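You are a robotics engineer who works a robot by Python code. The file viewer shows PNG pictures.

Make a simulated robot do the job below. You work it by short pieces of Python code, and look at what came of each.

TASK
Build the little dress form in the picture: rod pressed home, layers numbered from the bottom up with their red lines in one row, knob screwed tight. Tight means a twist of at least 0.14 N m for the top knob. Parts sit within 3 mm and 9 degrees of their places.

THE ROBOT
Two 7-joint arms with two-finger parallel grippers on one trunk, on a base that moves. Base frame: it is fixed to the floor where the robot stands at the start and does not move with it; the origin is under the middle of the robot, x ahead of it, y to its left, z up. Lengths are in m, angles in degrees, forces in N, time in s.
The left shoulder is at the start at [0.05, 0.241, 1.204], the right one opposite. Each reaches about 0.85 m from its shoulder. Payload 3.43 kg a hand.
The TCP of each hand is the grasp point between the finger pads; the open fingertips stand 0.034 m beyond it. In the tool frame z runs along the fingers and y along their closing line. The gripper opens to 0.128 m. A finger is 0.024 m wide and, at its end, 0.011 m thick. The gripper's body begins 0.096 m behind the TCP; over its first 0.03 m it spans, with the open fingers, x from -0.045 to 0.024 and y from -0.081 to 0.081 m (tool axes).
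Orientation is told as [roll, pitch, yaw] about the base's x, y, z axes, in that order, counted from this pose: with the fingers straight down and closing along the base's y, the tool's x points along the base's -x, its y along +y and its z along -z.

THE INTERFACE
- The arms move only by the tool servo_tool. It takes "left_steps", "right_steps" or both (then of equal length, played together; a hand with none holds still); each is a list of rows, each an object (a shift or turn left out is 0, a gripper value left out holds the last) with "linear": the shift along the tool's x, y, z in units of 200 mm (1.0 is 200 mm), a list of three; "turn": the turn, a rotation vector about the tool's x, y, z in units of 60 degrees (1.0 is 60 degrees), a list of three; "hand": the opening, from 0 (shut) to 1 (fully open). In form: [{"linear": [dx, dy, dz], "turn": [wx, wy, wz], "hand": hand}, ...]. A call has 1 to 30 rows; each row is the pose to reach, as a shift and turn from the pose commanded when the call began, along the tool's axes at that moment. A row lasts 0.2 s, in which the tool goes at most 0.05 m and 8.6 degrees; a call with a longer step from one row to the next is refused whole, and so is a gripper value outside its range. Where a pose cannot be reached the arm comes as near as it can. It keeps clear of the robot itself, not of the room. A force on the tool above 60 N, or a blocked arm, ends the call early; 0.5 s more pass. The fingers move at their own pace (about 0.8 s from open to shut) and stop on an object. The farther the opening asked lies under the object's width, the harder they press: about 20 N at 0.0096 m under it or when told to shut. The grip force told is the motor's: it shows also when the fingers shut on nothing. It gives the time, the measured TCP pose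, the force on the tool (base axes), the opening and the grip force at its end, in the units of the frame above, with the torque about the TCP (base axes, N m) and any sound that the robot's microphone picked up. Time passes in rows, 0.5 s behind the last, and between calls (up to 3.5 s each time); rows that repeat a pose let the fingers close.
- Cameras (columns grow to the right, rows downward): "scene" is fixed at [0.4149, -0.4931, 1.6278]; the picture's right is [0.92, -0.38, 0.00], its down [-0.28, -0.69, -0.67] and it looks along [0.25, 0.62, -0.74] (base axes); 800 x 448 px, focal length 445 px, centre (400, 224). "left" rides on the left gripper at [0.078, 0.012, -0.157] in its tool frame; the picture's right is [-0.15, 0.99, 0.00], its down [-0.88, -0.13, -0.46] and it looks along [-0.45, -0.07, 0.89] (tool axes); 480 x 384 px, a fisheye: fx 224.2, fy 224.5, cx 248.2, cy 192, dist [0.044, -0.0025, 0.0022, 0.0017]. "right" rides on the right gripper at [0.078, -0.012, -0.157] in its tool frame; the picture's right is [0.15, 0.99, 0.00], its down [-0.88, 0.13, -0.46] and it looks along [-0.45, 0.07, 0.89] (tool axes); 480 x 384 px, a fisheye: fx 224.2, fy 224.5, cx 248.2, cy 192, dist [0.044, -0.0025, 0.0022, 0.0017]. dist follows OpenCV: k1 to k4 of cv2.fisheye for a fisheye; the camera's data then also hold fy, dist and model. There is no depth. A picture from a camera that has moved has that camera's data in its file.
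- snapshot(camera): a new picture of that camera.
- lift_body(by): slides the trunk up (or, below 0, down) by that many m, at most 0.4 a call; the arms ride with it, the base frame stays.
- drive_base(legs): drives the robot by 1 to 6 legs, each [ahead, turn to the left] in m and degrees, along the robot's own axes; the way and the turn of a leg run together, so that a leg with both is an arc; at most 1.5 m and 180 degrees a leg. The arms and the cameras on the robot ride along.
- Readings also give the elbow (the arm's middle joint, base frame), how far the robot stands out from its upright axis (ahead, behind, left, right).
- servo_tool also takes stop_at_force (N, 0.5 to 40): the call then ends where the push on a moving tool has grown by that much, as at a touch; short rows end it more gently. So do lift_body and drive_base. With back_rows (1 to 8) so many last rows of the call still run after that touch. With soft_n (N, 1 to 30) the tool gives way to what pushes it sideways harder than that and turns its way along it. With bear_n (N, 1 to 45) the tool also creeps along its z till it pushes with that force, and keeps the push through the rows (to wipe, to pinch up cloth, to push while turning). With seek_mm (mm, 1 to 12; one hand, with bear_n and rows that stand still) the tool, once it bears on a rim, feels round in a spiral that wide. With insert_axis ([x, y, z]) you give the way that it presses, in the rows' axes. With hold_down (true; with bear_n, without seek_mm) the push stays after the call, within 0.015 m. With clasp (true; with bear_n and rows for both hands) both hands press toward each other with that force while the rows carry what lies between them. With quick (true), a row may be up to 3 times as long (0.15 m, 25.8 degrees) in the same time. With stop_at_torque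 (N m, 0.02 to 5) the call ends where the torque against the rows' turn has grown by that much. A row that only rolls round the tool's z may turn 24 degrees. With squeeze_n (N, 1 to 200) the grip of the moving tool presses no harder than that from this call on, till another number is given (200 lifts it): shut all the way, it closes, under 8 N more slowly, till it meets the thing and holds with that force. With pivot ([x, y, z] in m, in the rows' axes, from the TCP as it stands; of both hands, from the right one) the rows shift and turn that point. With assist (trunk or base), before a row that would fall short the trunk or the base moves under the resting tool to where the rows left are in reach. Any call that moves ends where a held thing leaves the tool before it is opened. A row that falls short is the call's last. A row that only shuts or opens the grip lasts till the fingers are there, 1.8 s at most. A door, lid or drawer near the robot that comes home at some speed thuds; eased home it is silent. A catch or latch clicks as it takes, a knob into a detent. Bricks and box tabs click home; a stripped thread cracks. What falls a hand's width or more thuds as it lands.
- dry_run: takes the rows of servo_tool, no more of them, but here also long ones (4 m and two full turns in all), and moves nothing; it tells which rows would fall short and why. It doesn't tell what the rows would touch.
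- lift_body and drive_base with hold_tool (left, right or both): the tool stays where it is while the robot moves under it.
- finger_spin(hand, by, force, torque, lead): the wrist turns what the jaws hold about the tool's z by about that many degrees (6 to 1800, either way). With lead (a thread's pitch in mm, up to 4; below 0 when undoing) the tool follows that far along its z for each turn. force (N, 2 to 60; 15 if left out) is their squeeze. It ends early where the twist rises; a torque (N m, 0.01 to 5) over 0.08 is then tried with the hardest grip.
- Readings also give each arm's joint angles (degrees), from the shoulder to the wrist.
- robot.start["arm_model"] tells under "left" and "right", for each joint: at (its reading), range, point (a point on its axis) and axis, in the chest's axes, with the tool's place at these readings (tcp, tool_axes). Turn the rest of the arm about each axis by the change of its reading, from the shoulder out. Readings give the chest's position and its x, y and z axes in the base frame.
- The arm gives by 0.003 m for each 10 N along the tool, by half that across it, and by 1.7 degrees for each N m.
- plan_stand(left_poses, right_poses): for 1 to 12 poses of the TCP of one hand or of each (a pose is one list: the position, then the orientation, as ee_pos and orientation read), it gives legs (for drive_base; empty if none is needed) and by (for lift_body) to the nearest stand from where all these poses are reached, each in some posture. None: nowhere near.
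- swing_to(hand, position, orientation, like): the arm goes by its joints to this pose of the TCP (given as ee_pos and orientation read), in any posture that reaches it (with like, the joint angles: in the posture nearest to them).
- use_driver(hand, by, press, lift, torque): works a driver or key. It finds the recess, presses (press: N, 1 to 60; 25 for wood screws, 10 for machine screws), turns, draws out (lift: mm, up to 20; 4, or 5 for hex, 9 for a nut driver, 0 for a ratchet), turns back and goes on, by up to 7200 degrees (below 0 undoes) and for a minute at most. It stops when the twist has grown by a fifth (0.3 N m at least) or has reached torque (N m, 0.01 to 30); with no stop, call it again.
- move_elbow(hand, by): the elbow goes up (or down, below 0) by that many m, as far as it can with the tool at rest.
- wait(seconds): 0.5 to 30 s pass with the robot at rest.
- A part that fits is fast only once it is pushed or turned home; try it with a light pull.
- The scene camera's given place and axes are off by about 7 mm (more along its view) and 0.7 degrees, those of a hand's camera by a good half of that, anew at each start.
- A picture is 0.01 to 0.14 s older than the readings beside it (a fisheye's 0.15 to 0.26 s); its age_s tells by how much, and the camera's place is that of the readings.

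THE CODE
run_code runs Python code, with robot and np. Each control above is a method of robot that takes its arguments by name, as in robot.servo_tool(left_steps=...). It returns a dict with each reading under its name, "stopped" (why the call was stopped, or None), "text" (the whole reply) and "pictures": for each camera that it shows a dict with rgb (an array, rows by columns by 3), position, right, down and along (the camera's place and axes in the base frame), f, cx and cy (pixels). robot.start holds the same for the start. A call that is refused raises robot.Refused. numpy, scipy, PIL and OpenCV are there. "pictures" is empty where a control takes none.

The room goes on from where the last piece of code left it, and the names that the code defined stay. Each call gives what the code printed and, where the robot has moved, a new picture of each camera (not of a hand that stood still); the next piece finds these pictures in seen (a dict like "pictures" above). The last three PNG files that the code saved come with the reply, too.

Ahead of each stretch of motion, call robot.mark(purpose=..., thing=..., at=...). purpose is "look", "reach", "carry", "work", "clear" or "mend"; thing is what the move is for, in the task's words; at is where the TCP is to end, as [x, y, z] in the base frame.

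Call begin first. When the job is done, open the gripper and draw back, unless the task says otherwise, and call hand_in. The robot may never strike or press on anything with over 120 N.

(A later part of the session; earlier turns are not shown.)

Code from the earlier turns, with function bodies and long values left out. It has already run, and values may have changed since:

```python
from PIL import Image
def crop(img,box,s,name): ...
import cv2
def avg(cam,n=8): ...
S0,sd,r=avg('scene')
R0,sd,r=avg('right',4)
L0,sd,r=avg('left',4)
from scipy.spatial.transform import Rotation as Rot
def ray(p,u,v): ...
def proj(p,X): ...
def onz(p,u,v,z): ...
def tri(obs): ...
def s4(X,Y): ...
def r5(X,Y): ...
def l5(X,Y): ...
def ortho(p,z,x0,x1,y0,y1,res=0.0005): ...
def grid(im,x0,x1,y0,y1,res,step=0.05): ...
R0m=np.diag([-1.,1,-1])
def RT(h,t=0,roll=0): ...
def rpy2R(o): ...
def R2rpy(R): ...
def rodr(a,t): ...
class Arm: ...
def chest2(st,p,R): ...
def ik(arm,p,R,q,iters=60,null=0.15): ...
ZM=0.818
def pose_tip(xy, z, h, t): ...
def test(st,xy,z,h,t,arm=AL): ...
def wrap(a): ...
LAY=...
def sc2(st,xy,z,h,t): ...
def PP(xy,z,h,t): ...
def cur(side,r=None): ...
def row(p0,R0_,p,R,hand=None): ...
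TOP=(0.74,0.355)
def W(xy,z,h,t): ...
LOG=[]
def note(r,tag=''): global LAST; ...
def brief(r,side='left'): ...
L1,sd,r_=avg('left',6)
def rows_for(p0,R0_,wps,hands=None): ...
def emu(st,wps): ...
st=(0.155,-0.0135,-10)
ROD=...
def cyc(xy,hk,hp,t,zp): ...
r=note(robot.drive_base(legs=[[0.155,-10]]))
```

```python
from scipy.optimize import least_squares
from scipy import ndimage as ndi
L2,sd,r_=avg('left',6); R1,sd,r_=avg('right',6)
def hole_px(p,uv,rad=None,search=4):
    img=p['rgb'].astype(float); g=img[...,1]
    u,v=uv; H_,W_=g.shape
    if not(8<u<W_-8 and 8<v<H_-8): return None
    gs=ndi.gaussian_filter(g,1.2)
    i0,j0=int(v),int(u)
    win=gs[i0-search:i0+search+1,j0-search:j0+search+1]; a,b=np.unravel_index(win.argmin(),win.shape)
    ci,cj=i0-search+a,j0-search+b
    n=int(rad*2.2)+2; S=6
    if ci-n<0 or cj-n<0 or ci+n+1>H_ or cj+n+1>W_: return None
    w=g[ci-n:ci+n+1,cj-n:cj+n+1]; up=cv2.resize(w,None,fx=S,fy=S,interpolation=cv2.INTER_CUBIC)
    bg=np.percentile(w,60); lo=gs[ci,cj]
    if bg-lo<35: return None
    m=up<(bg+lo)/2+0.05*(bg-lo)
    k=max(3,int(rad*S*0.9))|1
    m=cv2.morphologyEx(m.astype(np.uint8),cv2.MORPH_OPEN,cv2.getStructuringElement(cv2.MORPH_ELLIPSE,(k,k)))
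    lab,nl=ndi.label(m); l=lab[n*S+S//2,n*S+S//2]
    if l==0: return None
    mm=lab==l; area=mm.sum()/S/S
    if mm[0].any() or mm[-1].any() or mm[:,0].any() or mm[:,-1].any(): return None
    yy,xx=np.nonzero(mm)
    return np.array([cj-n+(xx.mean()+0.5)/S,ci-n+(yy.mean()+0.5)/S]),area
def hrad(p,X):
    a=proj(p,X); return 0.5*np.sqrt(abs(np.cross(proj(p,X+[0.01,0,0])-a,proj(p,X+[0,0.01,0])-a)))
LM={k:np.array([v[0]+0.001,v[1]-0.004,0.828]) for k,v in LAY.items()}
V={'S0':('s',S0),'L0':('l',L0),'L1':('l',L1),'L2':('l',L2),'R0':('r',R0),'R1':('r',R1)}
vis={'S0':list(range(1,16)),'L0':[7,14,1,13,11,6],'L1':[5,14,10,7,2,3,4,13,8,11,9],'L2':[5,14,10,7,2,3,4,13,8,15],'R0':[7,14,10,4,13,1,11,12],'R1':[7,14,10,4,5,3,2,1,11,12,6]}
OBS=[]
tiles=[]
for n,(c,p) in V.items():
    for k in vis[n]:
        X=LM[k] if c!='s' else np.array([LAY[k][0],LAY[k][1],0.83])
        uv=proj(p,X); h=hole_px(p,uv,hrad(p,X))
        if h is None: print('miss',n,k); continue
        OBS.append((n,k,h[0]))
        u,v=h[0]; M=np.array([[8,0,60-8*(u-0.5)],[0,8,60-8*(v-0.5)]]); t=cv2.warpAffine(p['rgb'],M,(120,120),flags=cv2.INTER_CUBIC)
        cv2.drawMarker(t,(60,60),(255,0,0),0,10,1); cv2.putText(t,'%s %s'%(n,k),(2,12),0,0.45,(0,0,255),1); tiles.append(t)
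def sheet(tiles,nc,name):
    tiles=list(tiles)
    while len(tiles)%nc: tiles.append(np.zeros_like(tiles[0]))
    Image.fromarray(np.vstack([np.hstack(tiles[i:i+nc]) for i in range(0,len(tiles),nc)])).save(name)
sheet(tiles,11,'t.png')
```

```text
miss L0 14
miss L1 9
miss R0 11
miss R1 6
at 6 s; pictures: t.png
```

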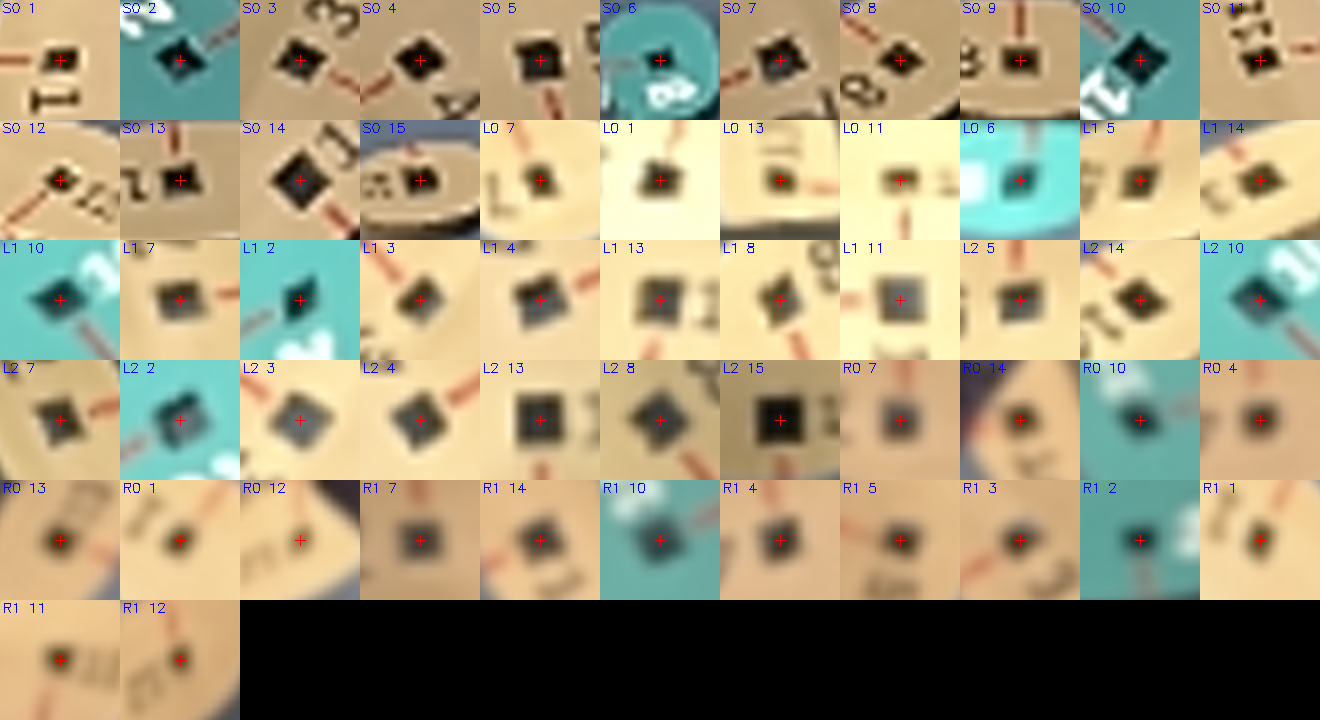

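```python
def camR(p): return Rot.from_matrix(np.array([p['right'],p['down'],p['along']]).T).as_matrix()
def corr(p,d,dv=None):
    q={k:v for k,v in p.items()}; Rc=camR(p)
    pos=np.array(p['position'])+Rc@d[:3]; Rn=Rc@Rot.from_rotvec(d[3:6]).as_matrix()
    if dv is not None: pos=pos+dv[:3]; Rn=Rot.from_rotvec(dv[3:]).as_matrix()@Rn
    q['position']=pos; q['right'],q['down'],q['along']=Rn.T
    if len(d)>6:
        q['f']=p['f']*(1+d[6]); q['cx']=p['cx']+d[7]; q['cy']=p['cy']+d[8]
        if 'fy' in p: q['fy']=p['fy']*(1+d[6])
    return q
CAL={c:np.zeros(9) for c in 'slr'}; DV={}
def BA(intr=1e-6,verbose=True,sp=0.0004,sr=0.08):
    global ZT
    ks=sorted(set(o[1] for o in OBS)); vs=[n for n in V if V[n][0]!='s']
    def unpack(x):
        cal={c:x[9*i:9*i+9] for i,c in enumerate('slr')}; zt=x[27]
        lm={k:np.array([x[28+2*i],x[29+2*i],zt]) for i,k in enumerate(ks)}; o=28+2*len(ks)
        dv={n:x[o+6*i:o+6*i+6] for i,n in enumerate(vs)}
        return cal,lm,dv
    def res(x,raw=False):
        cal,lm,dv=unpack(x); out=[]
        for n,(c,p) in V.items():
            ob=[o for o in OBS if o[0]==n]
            if not ob: continue
            q=corr(p,cal[c],dv.get(n)); e=proj(q,np.array([lm[o[1]] for o in ob]))-np.array([o[2] for o in ob])
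            if raw: print(n,'rms %.2f'%np.sqrt((e**2).mean()),'max %.2f'%np.abs(e).max(),np.round(dv[n][:3]*1000,1) if n in dv else '')
            out.append(e.ravel()/0.2)
        for c,s in zip('slr',(1,0.6,0.6)):
            out.append(cal[c]/np.r_[[0.005*s]*3,[np.radians(0.5*s)]*3,intr,intr*200,intr*200])
        for n in vs: out.append(dv[n]/np.r_[[sp]*3,[np.radians(sr)]*3])
        return np.concatenate(out)
    x0=np.r_[np.concatenate([CAL[c] for c in 'slr']),LM[ks[0]][2],np.concatenate([LM[k][:2] for k in ks]),np.zeros(6*len(vs))]
    s=least_squares(res,x0,loss='soft_l1',f_scale=2,x_scale='jac')
    cal,lm,dv=unpack(s.x); CAL.update(cal); LM.update(lm); DV.update(dv); ZT=s.x[27]
    sd=np.sqrt(np.diag(np.linalg.inv(s.jac.T@s.jac)))
    if verbose:
        res(s.x,True); print('cost',s.cost,'ZT',ZT,'+-',sd[27])
        for i,c in enumerate('slr'): print(c,np.round(cal[c][:3]*1000,1),np.degrees(cal[c][3:6]).round(2),cal[c][6:],'sd',np.round(sd[9*i:9*i+3]*1000,1),np.degrees(sd[9*i+3:9*i+6]).round(2))
BA(0.01); BA()
for k in LM: print(k,LM[k])
```

```text
S0 rms 0.06 max 0.15 
L0 rms 0.11 max 0.20 [-0.  -0.   0.1]
L1 rms 0.08 max 0.16 [-0.1 -0.2 -0.7]
L2 rms 0.08 max 0.18 [0.1 0.2 0.5]
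R0 rms 0.08 max 0.17 [-0.  -0.2 -0. ]
R1 rms 0.08 max 0.19 [0.  0.2 0. ]
cost 15.900938464800408 ZT 0.8347850024745415 +- 0.0025756853088342918
s [-1.3  2.  -3.2] [-0.02  0.18  0.35] [-0.0074 -0.6026  0.5854] sd [2.6 2.7 4.4] [0.24 0.24 0.14]
l [0.2 1.1 0.7] [-0.23 -0.17  0.33] [0.0005 0.4594 0.2438] sd [1.3 1.4 2.4] [0.22 0.22 0.14]
r [ 2.4  0.7 -0.5] [-0.17  0.02  0.01] [ 0.0034 -0.1961 -1.3865] sd [1.8 1.8 2.5] [0.24 0.24 0.14]
S0 rms 0.06 max 0.18 
L0 rms 0.10 max 0.18 [-0.  -0.   0.1]
L1 rms 0.09 max 0.16 [-0.1 -0.2 -0.7]
L2 rms 0.09 max 0.17 [0.1 0.3 0.5]
R0 rms 0.09 max 0.20 [ 0.  -0.1 -0.1]
R1 rms 0.09 max 0.17 [0.  0.2 0.1]
cost 18.93100604285529 ZT 0.8349556225242768 +- 0.0022435554606511556
s [  0.1   1.3 -10.3] [0.02 0.16 0.38] [-0. -0. -0.] sd [2.5 2.6 2.8] [0.13 0.13 0.13]
l [0.3 1.2 0.9] [-0.16 -0.29  0.31] [0. 0. 0.] sd [1.2 1.2 2.1] [0.11 0.12 0.13]
r [3.3 1.7 0.9] [-0.39 -0.03  0.04] [ 0. -0. -0.] sd [1.6 1.6 2. ] [0.17 0.14 0.13]
1 [0.4956 0.2772 0.835 ]
2 [ 0.7876 -0.0656  0.835 ]
3 [ 0.6886 -0.0405  0.835 ]
4 [0.5308 0.0021 0.835 ]
5 [ 0.6976 -0.168   0.835 ]
6 [0.6215 0.4133 0.835 ]
7 [ 0.4528 -0.0533  0.835 ]
8 [0.7758 0.0891 0.835 ]
9 [0.7721 0.1775 0.835 ]
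10 [ 0.5456 -0.1053  0.835 ]
11 [0.6243 0.214  0.835 ]
12 [0.4777 0.4013 0.835 ]
13 [0.6366 0.0547 0.835 ]
14 [ 0.5213 -0.1844  0.835 ]
15 [0.6811 0.1336 0.835 ]
at 6 s; pictures: none, as the robot has not moved
```

```python
def CV(n): c,p=V[n]; return corr(p,CAL[c],DV.get(n))
B=(0.74,0.88,-0.19,0.17)
res=0.00025
Image.fromarray(np.vstack([grid(ortho(CV(n),ZT,*B,res),*B,res,0.02) for n in ('L2','S0')])).save('map.png')
```

```text
at 6 s; pictures: map.png
```

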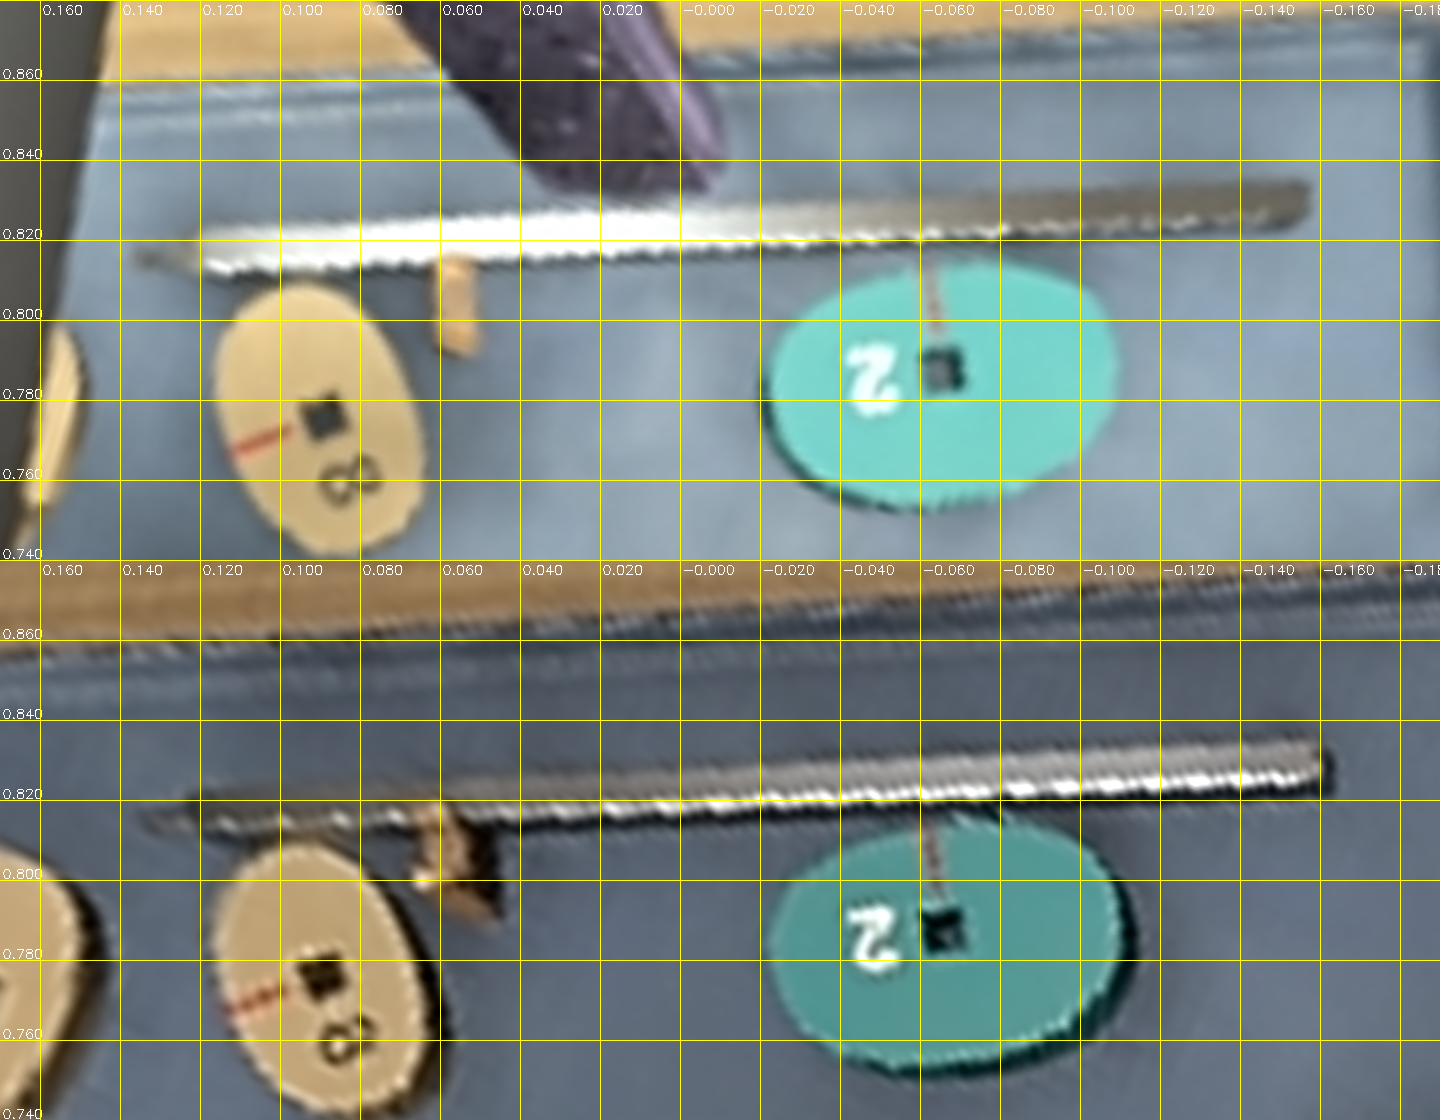

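```python
S=CV('S0')
c_bl=onz(S,425+52/5,45+522/5,0.822); c_br=onz(S,425+487/5,45+1047/5,0.822); print(c_bl,c_br)
# top corners: lie in the planes perpendicular to the bottom edge
e=(c_bl-c_br)/np.linalg.norm(c_bl-c_br)
for uv,c in (((425+342/5,45+38/5),c_bl),((425+933/5,45+512/5),c_br)):
    d=ray(S,*uv); o=S['position']; print(o+d*((c-o)@e)/(d@e))
# basket
print('basket bottom',onz(S,250,170,0.822),onz(S,444,113,0.822))
print('basket top',tri([(S,446,82),(CV('L0'),383,126)]) , [onz(S,446,82,z) for z in (0.9,0.92,0.94)],[onz(CV('L0'),383,126,z) for z in (0.9,0.92,0.94)])
# base and other parts
print('socket',tri([(S,*s4(546,146)),(CV('R1'),421,213.5)]))
print('stem top',tri([(S,*s4(737,886)),(CV('L2'),258,31.5),(CV('L1'),720/4,22/4),(CV('R0'),*r5(144,510))]))
print('neck top',tri([(S,*s4(370,1005)),(CV('L1'),1088/4,57/4),(CV('R0'),*r5(236,133)),(CV('L0'),*l5(100,367))]))
print('brass',tri([(S,*s4(334,274)),(CV('L0'),*l5(1128,476))]))
crop(R1['rgb'],(380,130,470,240),9,'r.png')
```

```text
[0.8994 0.3994 0.822 ] [ 0.9169 -0.025   0.822 ]
[1.0501 0.4056 1.0819]
[ 1.0654 -0.0189  1.0824]
basket bottom [0.3894 0.5179 0.822 ] [1.0039 0.5528 0.822 ]
basket top (array([ 0.4251, -0.008 ,  1.4261]), [array([-217.7,  -52.5]), array([-535.3,  461.7])]) [array([1.0277, 0.5988, 0.9   ]), array([1.0109, 0.5689, 0.92  ]), array([0.9942, 0.5389, 0.94  ])] [array([0.3739, 0.4736, 0.9   ]), array([0.3689, 0.461 , 0.92  ]), array([0.3639, 0.4484, 0.94  ])]
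socket (array([0.7633, 0.3971, 0.8155]), [array([0.6, 2.1]), array([1.8, 0.7])])
stem top (array([ 0.6211, -0.1838,  0.8847]), [array([0.2, 0.4]), array([ 0.7, -0. ]), array([-0. ,  0.2]), array([-0. ,  0.4])])
neck top (array([ 0.4518, -0.1532,  0.8436]), [array([-0.1,  0.1]), array([0.1, 0.7]), array([-0.1, -0. ]), array([-0.4,  0.4])])
brass (array([0.5824, 0.319 , 0.8353]), [array([-0.2,  0.4]), array([0.3, 0.4])])
at 6 s; pictures: r.png
```

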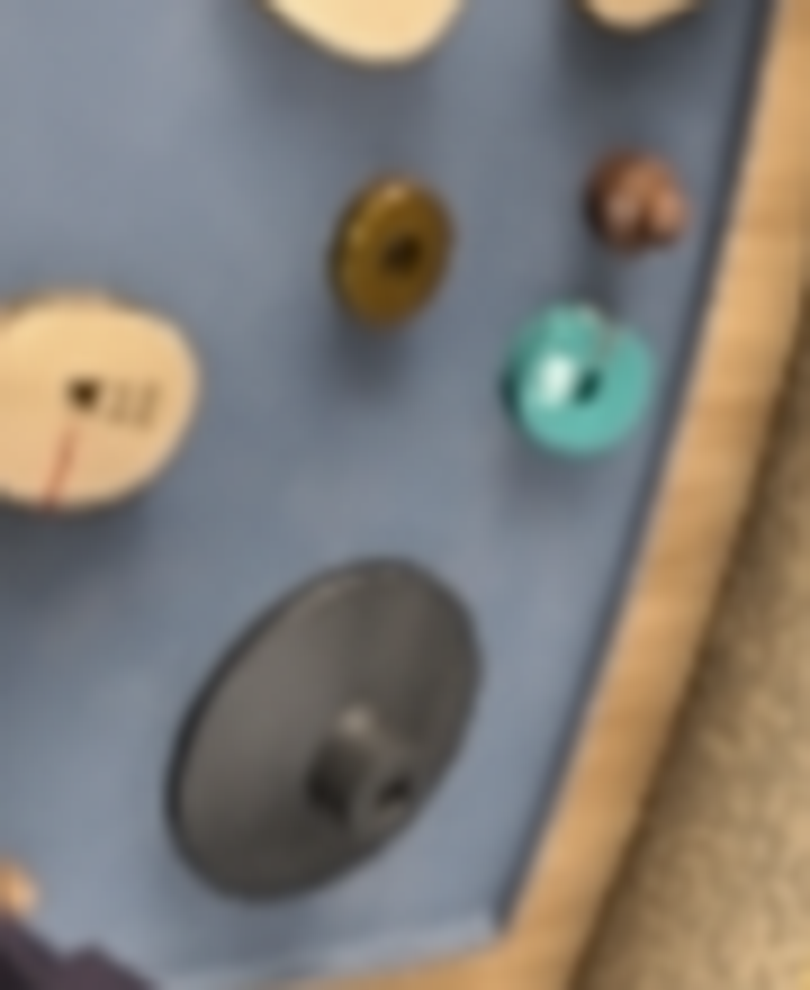

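```python
print('socket',tri([(S,*s4(546,146)),(CV('R1'),380+392/9,130+793/9)]))
CMD={}
CMD['left']=cur('left'); CMD['right']=cur('right')
def ht(R):
    y=R[:,1]; h=np.degrees(np.arctan2(-y[0],y[1])); f=np.array([np.cos(np.radians(h)),np.sin(np.radians(h)),0])
    return h,np.degrees(np.arctan2(R[:,2]@f,-R[2,2]))
def plan(start,vias,off=(0,0,0),v=0.04,w=7.8,blend=0.5,ease=1.6,hand0=None,slow_end=1.0):
    """start=(p,R) of the TCP; vias: (xyz of the tool point 'off', heading, tilt[, hand]); headings unwrapped from the start's"""
    off=np.array(off,float); p0,R0_=start; h0,t0=ht(R0_)
    if 'HNOW' in globals() and abs(wrap(h0-HNOW))<30: h0=HNOW+wrap(h0-HNOW)
    E0=Rot.from_matrix(R0_@RT(h0,t0).T).as_rotvec()
    hd=hand0 if hand0 is not None else HAND
    Q=[np.r_[p0+R0_@off,h0,t0,hd]]
    for vv in vias:
        hd=vv[3] if len(vv)>3 and vv[3] is not None else hd
        Q.append(np.r_[vv[0],vv[1],vv[2],hd])
    Q=np.array(Q); pts=[Q[0]]
    L=np.linalg.norm(np.diff(Q[:,:3],axis=0),axis=1)+1e-9
    for i in range(1,len(Q)-1):
        rad=blend*min(L[i-1],L[i])
        a=Q[i]+(Q[i-1]-Q[i])*rad/L[i-1]; b=Q[i]+(Q[i+1]-Q[i])*rad/L[i]
        pts+=list(np.linspace(pts[-1],a,30)[1:])
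        pts+=[(1-s)**2*a+2*s*(1-s)*Q[i]+s*s*b for s in np.linspace(0,1,30)[1:]]
    pts+=list(np.linspace(pts[-1],Q[-1],30)[1:]); pts=np.array(pts)
    Rs=Rot.from_euler('xyz',np.c_[0*pts[:,3],-pts[:,4],pts[:,3]],degrees=True)*Rot.from_matrix(R0m)
    tc=pts[:,:3]-Rs.apply(off)
    dl=np.maximum(np.linalg.norm(np.diff(tc,axis=0),axis=1),np.linalg.norm(np.diff(pts[:,:3],axis=0),axis=1)); da=np.degrees((Rs[1:]*Rs[:-1].inv()).magnitude())
    c=np.r_[0,np.cumsum(((dl/v)**4+(da/w)**4)**0.25+1e-9)]; T=c[-1]
    ea=min(ease,max(T,0.6)); eb=ea*slow_end*1.3; n=int(np.ceil(T+(ea+eb)/2))
    tt=np.linspace(0,n,400); vel=np.minimum(1,np.minimum(tt/ea,(n-tt)/eb)); sc=np.r_[0,np.cumsum((vel[1:]+vel[:-1])/2)]; sc*=T/sc[-1]
    out=[];hs=[]
    for i in range(1,n+1):
        s=np.interp(i,tt,sc); q=np.array([np.interp(s,c,pts[:,j]) for j in range(6)])
        R=Rot.from_rotvec(E0*(1-s/T)).as_matrix()@RT(q[3],q[4]); out.append((q[:3]-R@off,R)); hs.append(q[5])
    return out,hs,Q[-1][3]
HAND=1.0; HNOW=80
def run(wps,hs,hend=None,side='left',right=None,dry=True,**kw):
    global HAND,HNOW
    rows=rows_for(*CMD[side],wps,hs); args={side+'_steps':rows}
    if right is not None: args['right_steps']=rows_for(*CMD['right'],right)
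    if dry:
        t=robot.dry_run(**args)['text']
        if 'every row' not in t: print('DRY:',t); return None
    r=note(robot.servo_tool(**args,**kw))
    if r['stopped'] or kw.get('bear_n') or kw.get('soft_n'): CMD[side]=cur(side)
    else: CMD[side]=wps[-1]
    if right is not None: CMD['right']=right[-1]
    if hs is not None and hs[-1] is not None: HAND=hs[-1]
    if hend is not None: HNOW=hend
    LOG[-1][1]['cmd']=CMD[side]
    brief(r,side); return r
def corner(t): return np.array([0.012*np.sign(t),0,0.034])
def tcp_of(pt,h,t,off): return [float(a) for a in np.array(pt)-RT(h,t)@np.array(off)]
ZM=ZT-0.010
g=np.array([0.8238,-0.010,ZM+0.025]); HR=92.6; TR=-38
wps,hs,he=plan(CMD['left'],[(g+[-0.005,0.005,0.05],HR,TR,0.24),(g,HR,TR,0.24)],corner(TR),v=0.03)
wr,_,_=plan(CMD['right'],[([0.45,-0.33,1.11],-30,0),([0.318,-0.521,1.08],-55,0)],v=0.045)
print(len(wps),len(wr))
n=max(len(wps),len(wr))
vv=0.03
while len(wps)<n:
    vv*=0.95; wps,hs,he=plan(CMD['left'],[(g+[-0.005,0.005,0.05],HR,TR,0.24),(g,HR,TR,0.24)],corner(TR),v=vv)
wr+= [wr[-1]]*(len(wps)-len(wr))
robot.mark(purpose='reach',thing='rod',at=tcp_of(g,HR,TR,corner(TR)))
r=run(wps,hs,he,right=wr)
if r: brief(r,'right'); print(CMD['left'][0])
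```

```text
socket (array([0.7477, 0.3609, 0.856 ]), [array([0. , 0.1]), array([0.1, 0. ])])
10 13
t 9.7 stop None pos [0.8242, 0.0023, 0.8853] ori [0.1, 37.9, 92.6] F [-1.0, -0.3, 1.4] M [0.01, -0.02, 0.0] w 0.0307 gf 0.1 q [74.8, 21.7, -82.9, 37.6, 116.9, -64.4, 107.1]
    ["left joints allow a turn about the tool's z of: [280.0, -70.0]", "right joints allow a turn about the tool's z of: [290.0, -50.0]"]
t 9.7 stop None pos [0.3183, -0.5212, 1.0775] ori [0.0, -0.1, -55.0] F [-0.3, 1.1, -0.4] M [0.0, -0.03, 0.02] w 0.128 gf 0.1 q [102.4, 105.8, -76.7, 123.7, -78.3, 112.7, -115.5]
    ["left joints allow a turn about the tool's z of: [280.0, -70.0]", "right joints allow a turn about the tool's z of: [290.0, -50.0]"]
[0.8233 0.0015 0.8841]
at 10 s; pictures: scene, right, left
```

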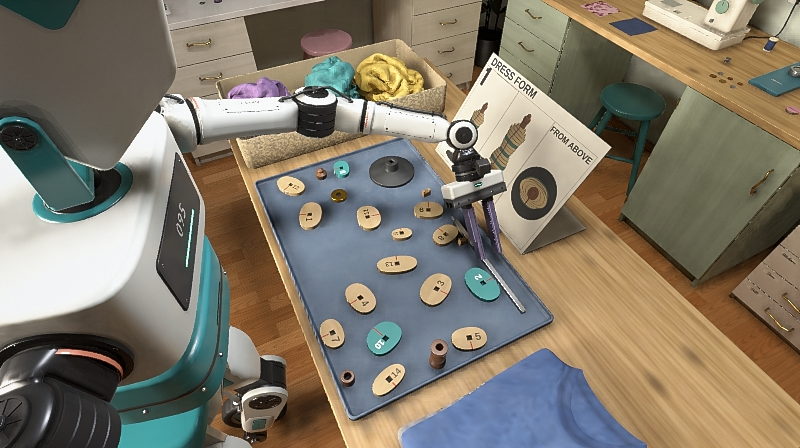

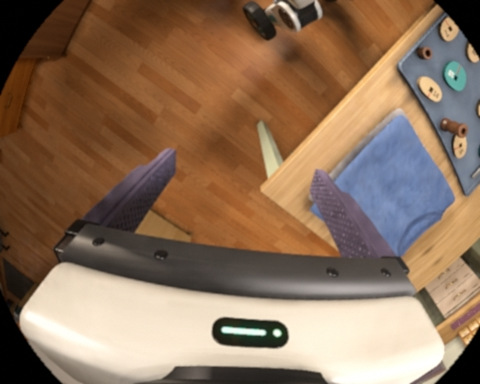

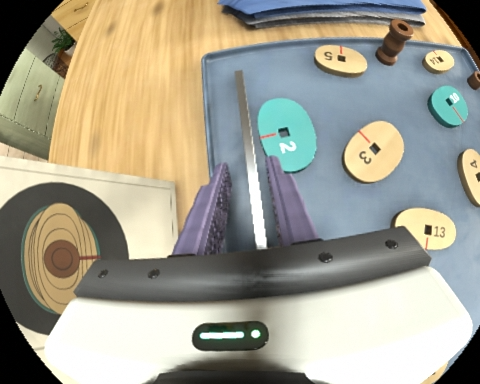

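```python
def addview(n,ks,cam='left',navg=4,p=None):
    if p is None: p,_,_=avg(cam,navg)
    c=cam[0]; V[n]=(c,p); q=corr(p,CAL[c]); got=[]
    for k in ks:
        uv=proj(q,LM[k]); h=hole_px(p,uv,hrad(q,LM[k]),search=3)
        if h is None or np.linalg.norm(h[0]-uv)>2.5: continue
        OBS.append((n,k,h[0])); got.append((k,np.round(h[0]-uv,2).tolist()))
    print(n,got); return p
L3=addview('L3',[2,3,5,13,10,14]); BA()
RCT=(Rot.from_euler('z',8.4,degrees=True).as_matrix()@np.array([[0,-np.cos(np.radians(27.05)),-np.sin(np.radians(27.05))],[1,0,0],[0,-np.sin(np.radians(27.05)),np.cos(np.radians(27.05))]]))
print(RCT.T)
for p,r_ in ((L0,robot.start),(L1,LOG[0][1]),(L2,LOG[1][1]),(L3,LOG[2][1])):
    Rt=camR(p)@RCT.T; print(R2rpy(Rt).round(2),r_['left_orientation'],Rt.T@(p['position']-np.array(r_['left_ee_pos'])))
PCT=np.array([0.0775,0.0117,-0.1572])
def toolpose(p):
    Rt=camR(p)@RCT.T; return np.array(p['position'])-Rt@PCT,Rt
def overlay(p,segs,box,s,name=None,pts=()):
    im=np.array(Image.fromarray(p['rgb']).crop(box).resize((int((box[2]-box[0])*s),int((box[3]-box[1])*s)),Image.BICUBIC))
    for poly,col in segs:
        poly=np.array(poly); dense=np.vstack([np.linspace(poly[i],poly[i+1],6) for i in range(len(poly)-1)])
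        uv=((proj(p,dense)-box[:2])*s-0.5)*16; cv2.polylines(im,[uv.astype(np.int32)],False,col,1,cv2.LINE_AA,4)
    for X,col in pts:
        uv=(proj(p,X)-box[:2])*s; cv2.drawMarker(im,(int(uv[0]),int(uv[1])),col,0,10,1)
    if name: Image.fromarray(im).save(name)
    return im
def fingers(pt,Rt,w):
    out=[]
    for sg in (1,-1):
        out.append(([pt+Rt@np.array([x,sg*w/2,z]) for x,z in [(-.012,-.03),(-.012,.034),(.012,.034),(.012,-.03)]],(0,255,0)))
    return out
q=CV('L3'); pt,Rt=toolpose(corr(L3,np.zeros(6),DV['L3'])); print(pt)
def rodbox(a,b,w=0.01):
    a=np.array(a);b=np.array(b); d=(b-a)/np.linalg.norm(b-a); n=np.array([d[1],-d[0],0])*w/2
    return [([a+n,b+n,b-n,a-n,a+n],(255,0,0))]
overlay(q,fingers(pt,Rt,0.0307)+rodbox([0.8305,-0.158,ZT],[0.818,0.122,ZT]),(180,60,330,260),6,'l.png');
```

```text
L3 [(2, [-0.31, 0.09]), (3, [0.41, 0.59]), (5, [0.06, 0.01]), (13, [1.02, 1.24]), (10, [1.06, 0.27]), (14, [1.0, 0.12])]
S0 rms 0.06 max 0.15 
L0 rms 0.08 max 0.14 [-0.1 -0.   0.1]
L1 rms 0.09 max 0.19 [ 0.  -0.2 -0.7]
L2 rms 0.10 max 0.18 [0.1 0.5 1.1]
R0 rms 0.09 max 0.22 [ 0.1 -0.1 -0.1]
R1 rms 0.09 max 0.17 [-0.   0.2  0.1]
L3 rms 0.08 max 0.14 [-0.1 -0.2 -0.2]
cost 23.31767975675234 ZT 0.8351477526561798 +- 0.0021130163373887013
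s [ 0.7 -0.3 -8.9] [-0.05  0.1   0.35] [-0. -0. -0.] sd [2.4 2.5 2.1] [0.12 0.13 0.12]
l [1.8 1.7 2. ] [-0.09 -0.45  0.22] [0. 0. 0.] sd [1. 1. 2.] [0.09 0.09 0.12]
r [4.1 1.9 1.3] [-0.38 -0.04 -0.02] [ 0. -0. -0.] sd [1.5 1.6 1.9] [0.17 0.14 0.12]
[[-0.1461  0.9893  0.    ]
 [-0.8811 -0.1301 -0.4548]
 [-0.4499 -0.0664  0.8906]]
[ 0.04 -0.02 -0.03] [0.0, 0.0, 0.0] [ 0.0764  0.0129 -0.1574]
[ 0.09 24.99 90.28] [0.1, 25.1, 90.2] [ 0.0762  0.0113 -0.1571]
[ 0.03 24.95 80.05] [0.1, 25.1, 80.1] [ 0.0772  0.0107 -0.155 ]
[ 0.02 37.87 92.71] [0.1, 37.9, 92.6] [ 0.0776  0.0095 -0.1563]
[0.8263 0.0015 0.8844]
at 10 s; pictures: l.png
```

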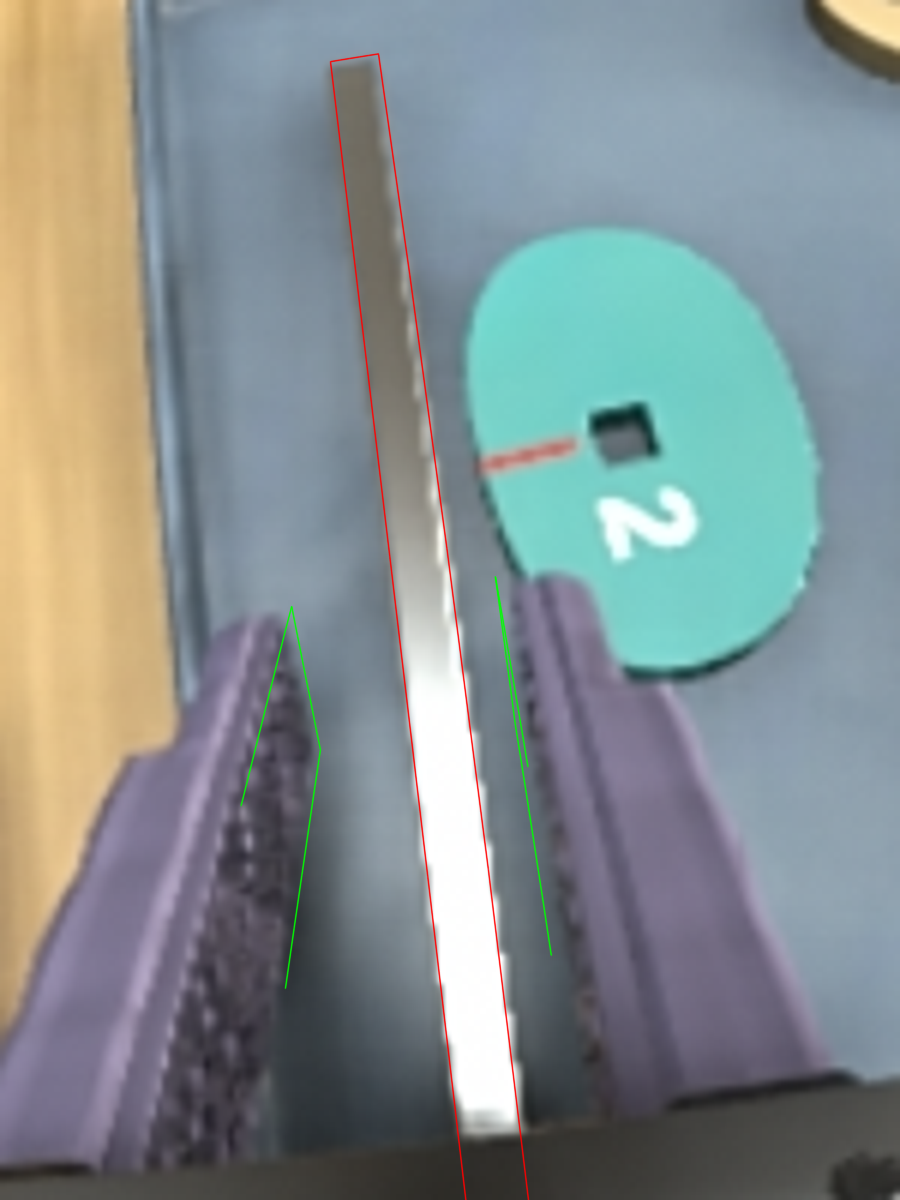

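```python
def rel(ds,hands=None,side='left',**kw):
    p0,R_=CMD[side]; wps=[(p0+np.array(d,float),R_) for d in ds]
    return run(wps,hands,side=side,dry=False,**kw)
ds=[[-0.001,0,-0.003],[-0.002,0,-0.008],[-0.0024,0,-0.013],[-0.0024,0,-0.017],[-0.0024,0,-0.020]]+[[-0.0024,0,-0.021-0.001*i] for i in range(10)]
robot.mark(purpose='reach',thing='rod',at=[0.821,0.0015,0.859])
r=rel(ds,stop_at_force=2.5)
p,R_=cur('left'); print('corner',p+R_@corner(TR))
```

```text
t 12.7 stop stopped in row 12 (left hand): the force on the tool changed by as much as was asked; the commanded pose now lies on the row's line, as far along as the tool got pos [0.8215, 0.0013, 0.8592] ori [0.1, 37.9, 92.6] F [-0.5, 0.4, 1.4] M [0.0, -0.01, 0.02] w 0.0307 gf 0.1 q [72.2, 20.2, -82.0, 35.0, 116.5, -63.2, 104.5]
    ["left joints allow a turn about the tool's z of: [270.0, -70.0]", "stopped in row 12 (left hand): the force on the tool changed by as much as was asked; the commanded pose now lies on the row's line, as far along as the tool got"]
corner [ 0.822  -0.0101  0.825 ]
at 13 s; pictures: scene, left
```

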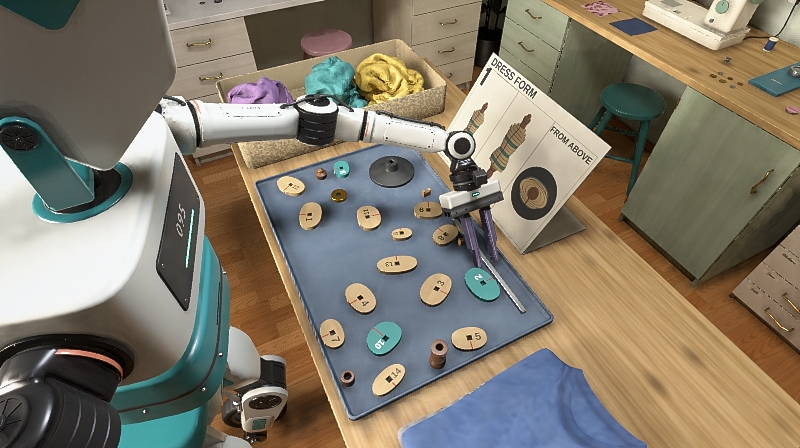

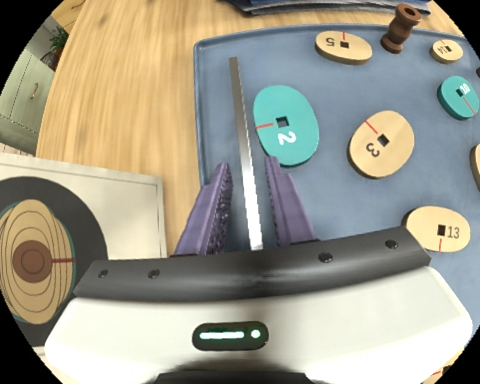

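```python
L4=addview('L4',[2,3,5,13,10,14])
robot.mark(purpose='reach',thing='rod',at=[0.8215,0.0013,0.8597])
r=rel([[0,0,0.0005]]*3,[0,0,0])
L5=addview('L5',[2,3,5,13,10,14]); BA()
def cmp(n,r):
    p=V[n][1]; print(n,'cam-derived',toolpose(p)[0],'BA',toolpose(corr(p,np.zeros(6),DV[n]))[0],'read',r['left_ee_pos'])
cmp('L3',LOG[2][1]); cmp('L4',LOG[3][1]); cmp('L5',LOG[4][1])
q=CV('L5'); pt,Rt=toolpose(corr(L5,np.zeros(6),DV['L5']))
overlay(q,fingers(pt,Rt,0.01)+rodbox([0.8305,-0.158,ZT],[0.818,0.122,ZT]),(180,50,330,260),6,'l.png');
```

```text
L4 [(2, [1.44, -0.34]), (3, [1.03, -0.1]), (5, [1.01, 0.11]), (13, [1.07, -0.2]), (10, [0.91, 0.15]), (14, [0.82, 0.17])]
t 13.8 stop None pos [0.822, 0.0, 0.8598] ori [0.0, 37.9, 92.5] F [1.2, -0.3, -0.7] M [-0.01, 0.0, -0.02] w 0.0092 gf 19.0 q [72.2, 20.7, -82.0, 35.9, 116.4, -63.1, 104.9]
    ["left joints allow a turn about the tool's z of: [270.0, -70.0]"]
L5 [(2, [0.97, -0.97]), (3, [0.72, -0.62]), (5, [0.65, -0.48]), (13, [0.73, -0.7]), (10, [0.75, -0.34]), (14, [0.78, -0.28])]
S0 rms 0.07 max 0.16 
L0 rms 0.07 max 0.14 [-0.  -0.1  0.1]
L1 rms 0.09 max 0.23 [-0.  -0.3 -0.7]
L2 rms 0.10 max 0.21 [-0.   0.4  1.1]
R0 rms 0.09 max 0.21 [ 0.1 -0.1 -0.1]
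R1 rms 0.09 max 0.17 [-0.1  0.2  0.1]
L3 rms 0.07 max 0.11 [-0.5 -0.4 -0.2]
L4 rms 0.05 max 0.09 [ 0.4 -0.   0.1]
L5 rms 0.06 max 0.11 [ 0.1  0.3 -0.1]
cost 27.602142722290623 ZT 0.8353818469159622 +- 0.0020346988346756057
s [-0.1 -0.5 -8.3] [-0.07  0.14  0.41] [-0. -0. -0.] sd [2.3 2.4 1.9] [0.12 0.12 0.12]
l [1.9 1.8 2.1] [-0.08 -0.46  0.27] [0. 0. 0.] sd [0.9 0.9 2. ] [0.08 0.08 0.11]
r [4.5 1.7 1.3] [-0.38 -0.07  0.04] [ 0.  0. -0.] sd [1.4 1.6 1.8] [0.17 0.13 0.11]
L3 cam-derived [0.8264 0.0018 0.8846] BA [0.8258 0.0012 0.8845] read [0.8242, 0.0023, 0.8853]
L4 cam-derived [0.8222 0.0003 0.8586] BA [0.8228 0.0002 0.8587] read [0.8215, 0.0013, 0.8592]
L5 cam-derived [ 0.8217 -0.0001  0.8595] BA [0.8219 0.0002 0.8594] read [0.822, 0.0, 0.8598]
at 14 s; pictures: scene, left, l.png
```

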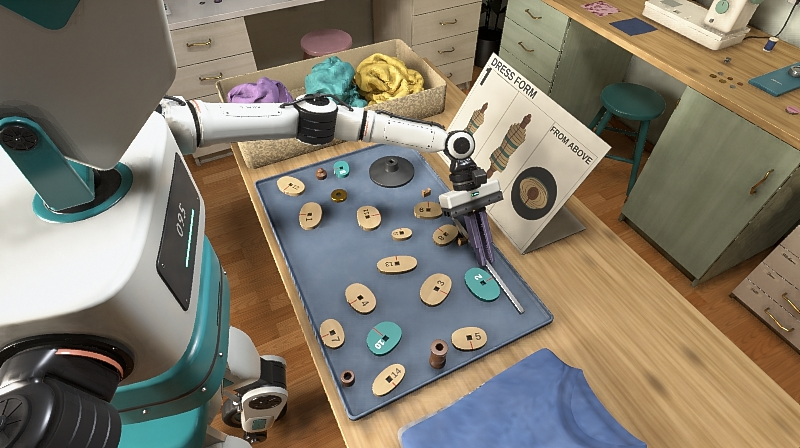

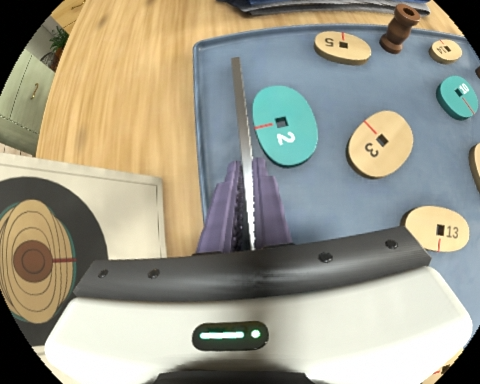

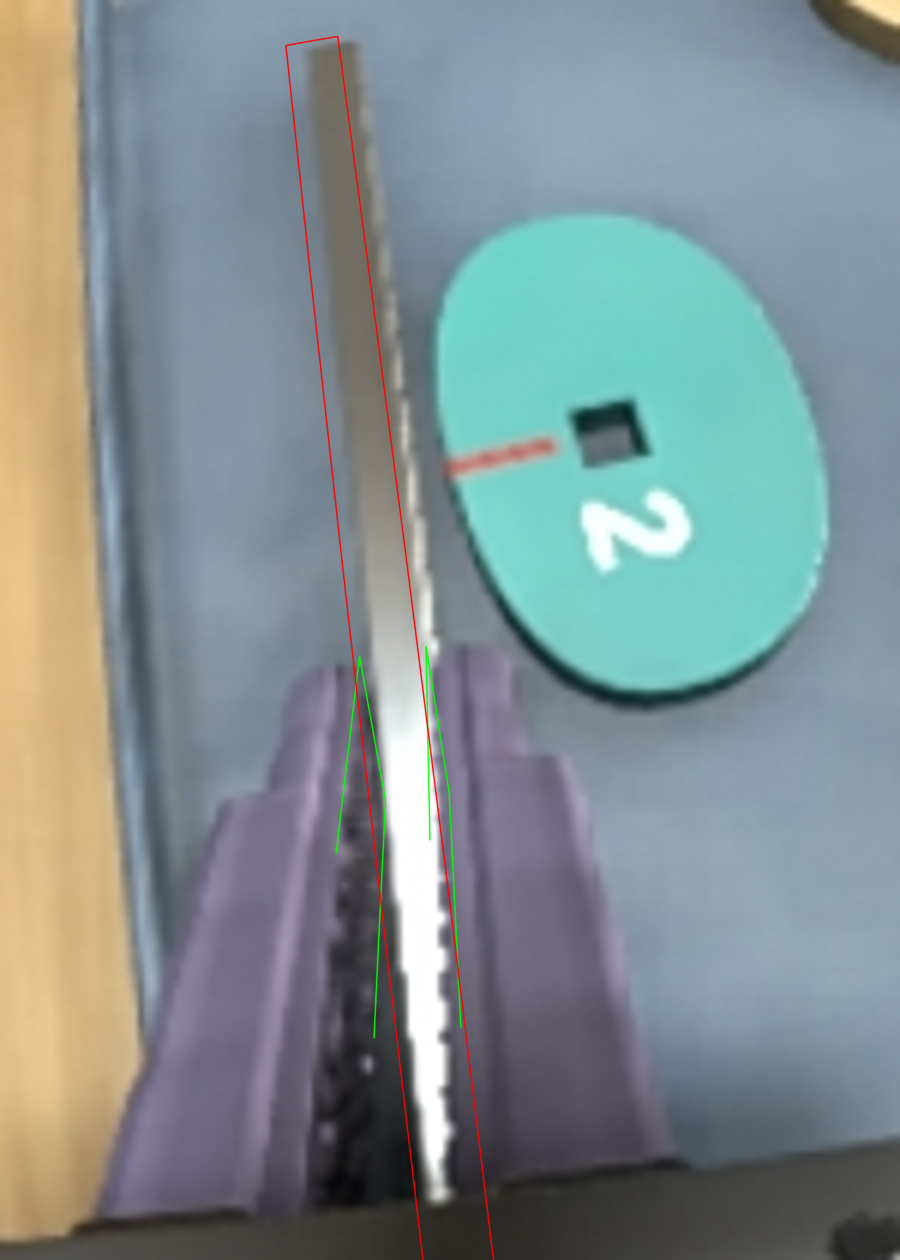

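```python
G=np.array([-0.012,0,0.034])+0.0047*np.array([0.616,0,-0.788]); DR=np.array([0.788,0,0.616]); END=G+0.147*DR
SOCK=np.array([0.7477,0.3609,0.856])
p0,R_=CMD['left']; g0=p0+R_@G
tgt=SOCK+[0,0,0.025+0.147]
wps,hs,he=plan(CMD['left'],[(g0+[0,0,0.09],HR,TR),([0.785,0.13,1.04],62,8),(tgt+[0,0,0.02],23,52),(tgt,23,52)],G,v=0.035,w=7,ease=2.5)
print(len(wps))
for p,R_ in wps[::2]: print(np.round(p+R_@END,3),np.round(p+R_@(G-0.148*DR),3))
robot.mark(purpose='carry',thing='rod',at=tcp_of(tgt,23,52,G))
r=run(wps,hs,he)
```

```text
23
[ 0.828 -0.157  0.837] [0.815 0.138 0.837]
[ 0.828 -0.156  0.89 ] [0.816 0.139 0.892]
[ 0.806 -0.128  0.92 ] [0.823 0.163 0.966]
[ 0.78  -0.085  0.922] [0.832 0.187 1.023]
[ 0.758 -0.035  0.924] [0.837 0.206 1.075]
[0.74  0.025 0.923] [0.837 0.223 1.119]
[0.729 0.092 0.92 ] [0.831 0.242 1.152]
[0.725 0.163 0.913] [0.818 0.266 1.173]
[0.727 0.234 0.905] [0.8   0.294 1.185]
[0.736 0.302 0.901] [0.775 0.325 1.193]
[0.746 0.356 0.9  ] [0.75  0.357 1.195]
[0.748 0.361 0.881] [0.748 0.361 1.176]
t 18.8 stop None pos [0.7211, 0.3503, 1.0394] ori [-0.1, -52.2, 22.9] F [0.4, 0.8, -1.4] M [0.04, -0.03, -0.03] w 0.0092 gf 20.4 q [109.0, 83.3, -114.6, 126.8, 35.9, -75.4, 86.2]
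    ["left joints allow a turn about the tool's z of: [260.0, -80.0]"]
at 19 s; pictures: scene, left
```

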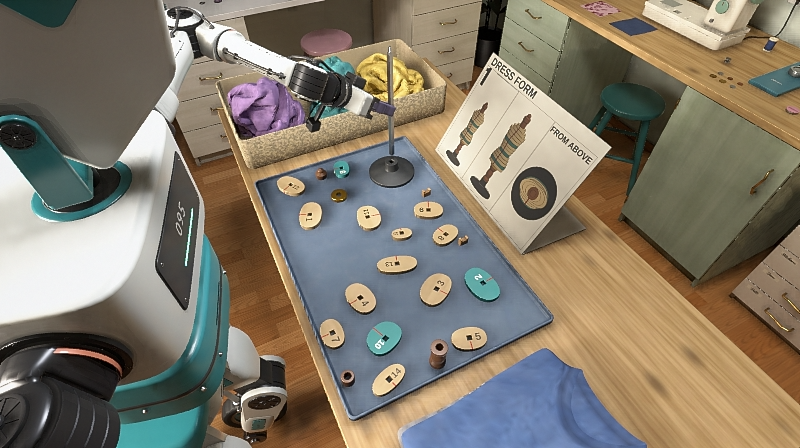

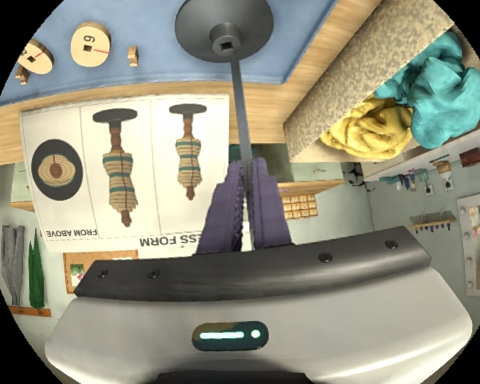

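```python
L6=addview('L6',[8,9],navg=10); BA()
S1,_,_=avg('scene',6); S=corr(S1,CAL['s'])
q=CV('L6'); pt,Rt=toolpose(corr(L6,np.zeros(6),DV['L6'])); print(pt,R2rpy(Rt))
def gam(p,g=0.6):
    q=dict(p); q['rgb']=(255*(p['rgb']/255.)**g).astype(np.uint8); return q
a=overlay(gam(q),[],(200,15,260,85),14,None,[(pt+Rt@END,(255,0,0)),(SOCK,(0,255,0))])
b=overlay(gam(S),[],(372,125,412,195),14,None,[(pt+Rt@END,(255,0,0)),(SOCK,(0,255,0))])
Image.fromarray(np.hstack([a,b])).save('l.png')
im=L6['rgb'][95:255,15:240][::-1,::-1]; Image.fromarray(im).resize((225*6,160*6),Image.LANCZOS).save('card.png')
```

```text
L6 [(8, [1.11, 1.03]), (9, [0.66, 0.63])]
S0 rms 0.07 max 0.17 
L0 rms 0.07 max 0.15 [-0.  -0.   0.1]
L1 rms 0.09 max 0.23 [-0.1 -0.3 -0.8]
L2 rms 0.10 max 0.20 [-0.1  0.5  1. ]
R0 rms 0.09 max 0.22 [ 0.1 -0.1 -0.1]
R1 rms 0.09 max 0.16 [-0.1  0.2  0.1]
L3 rms 0.07 max 0.11 [-0.5 -0.4 -0.2]
L4 rms 0.05 max 0.09 [ 0.5 -0.   0.1]
L5 rms 0.06 max 0.11 [ 0.1  0.2 -0.1]
L6 rms 0.07 max 0.10 [-0.1 -0.1  0. ]
cost 28.80991676561072 ZT 0.836827446037123 +- 0.001051158334013379
s [ 0.4 -1.7 -8.9] [-0.07  0.09  0.38] [-0. -0. -0.] sd [2.2 2.2 1.7] [0.12 0.12 0.1 ]
l [2.  2.  0.6] [-0.09 -0.47  0.23] [0. 0. 0.] sd [0.8 0.6 0.9] [0.07 0.08 0.09]
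r [4.6 2.1 0.2] [-0.4  -0.04  0.  ] [ 0. -0. -0.] sd [1.4 1.5 1.1] [0.17 0.13 0.1 ]
[0.721  0.3511 1.0399] [ -0.046  -52.2405  22.8776]
at 19 s; pictures: l.png, card.png
```

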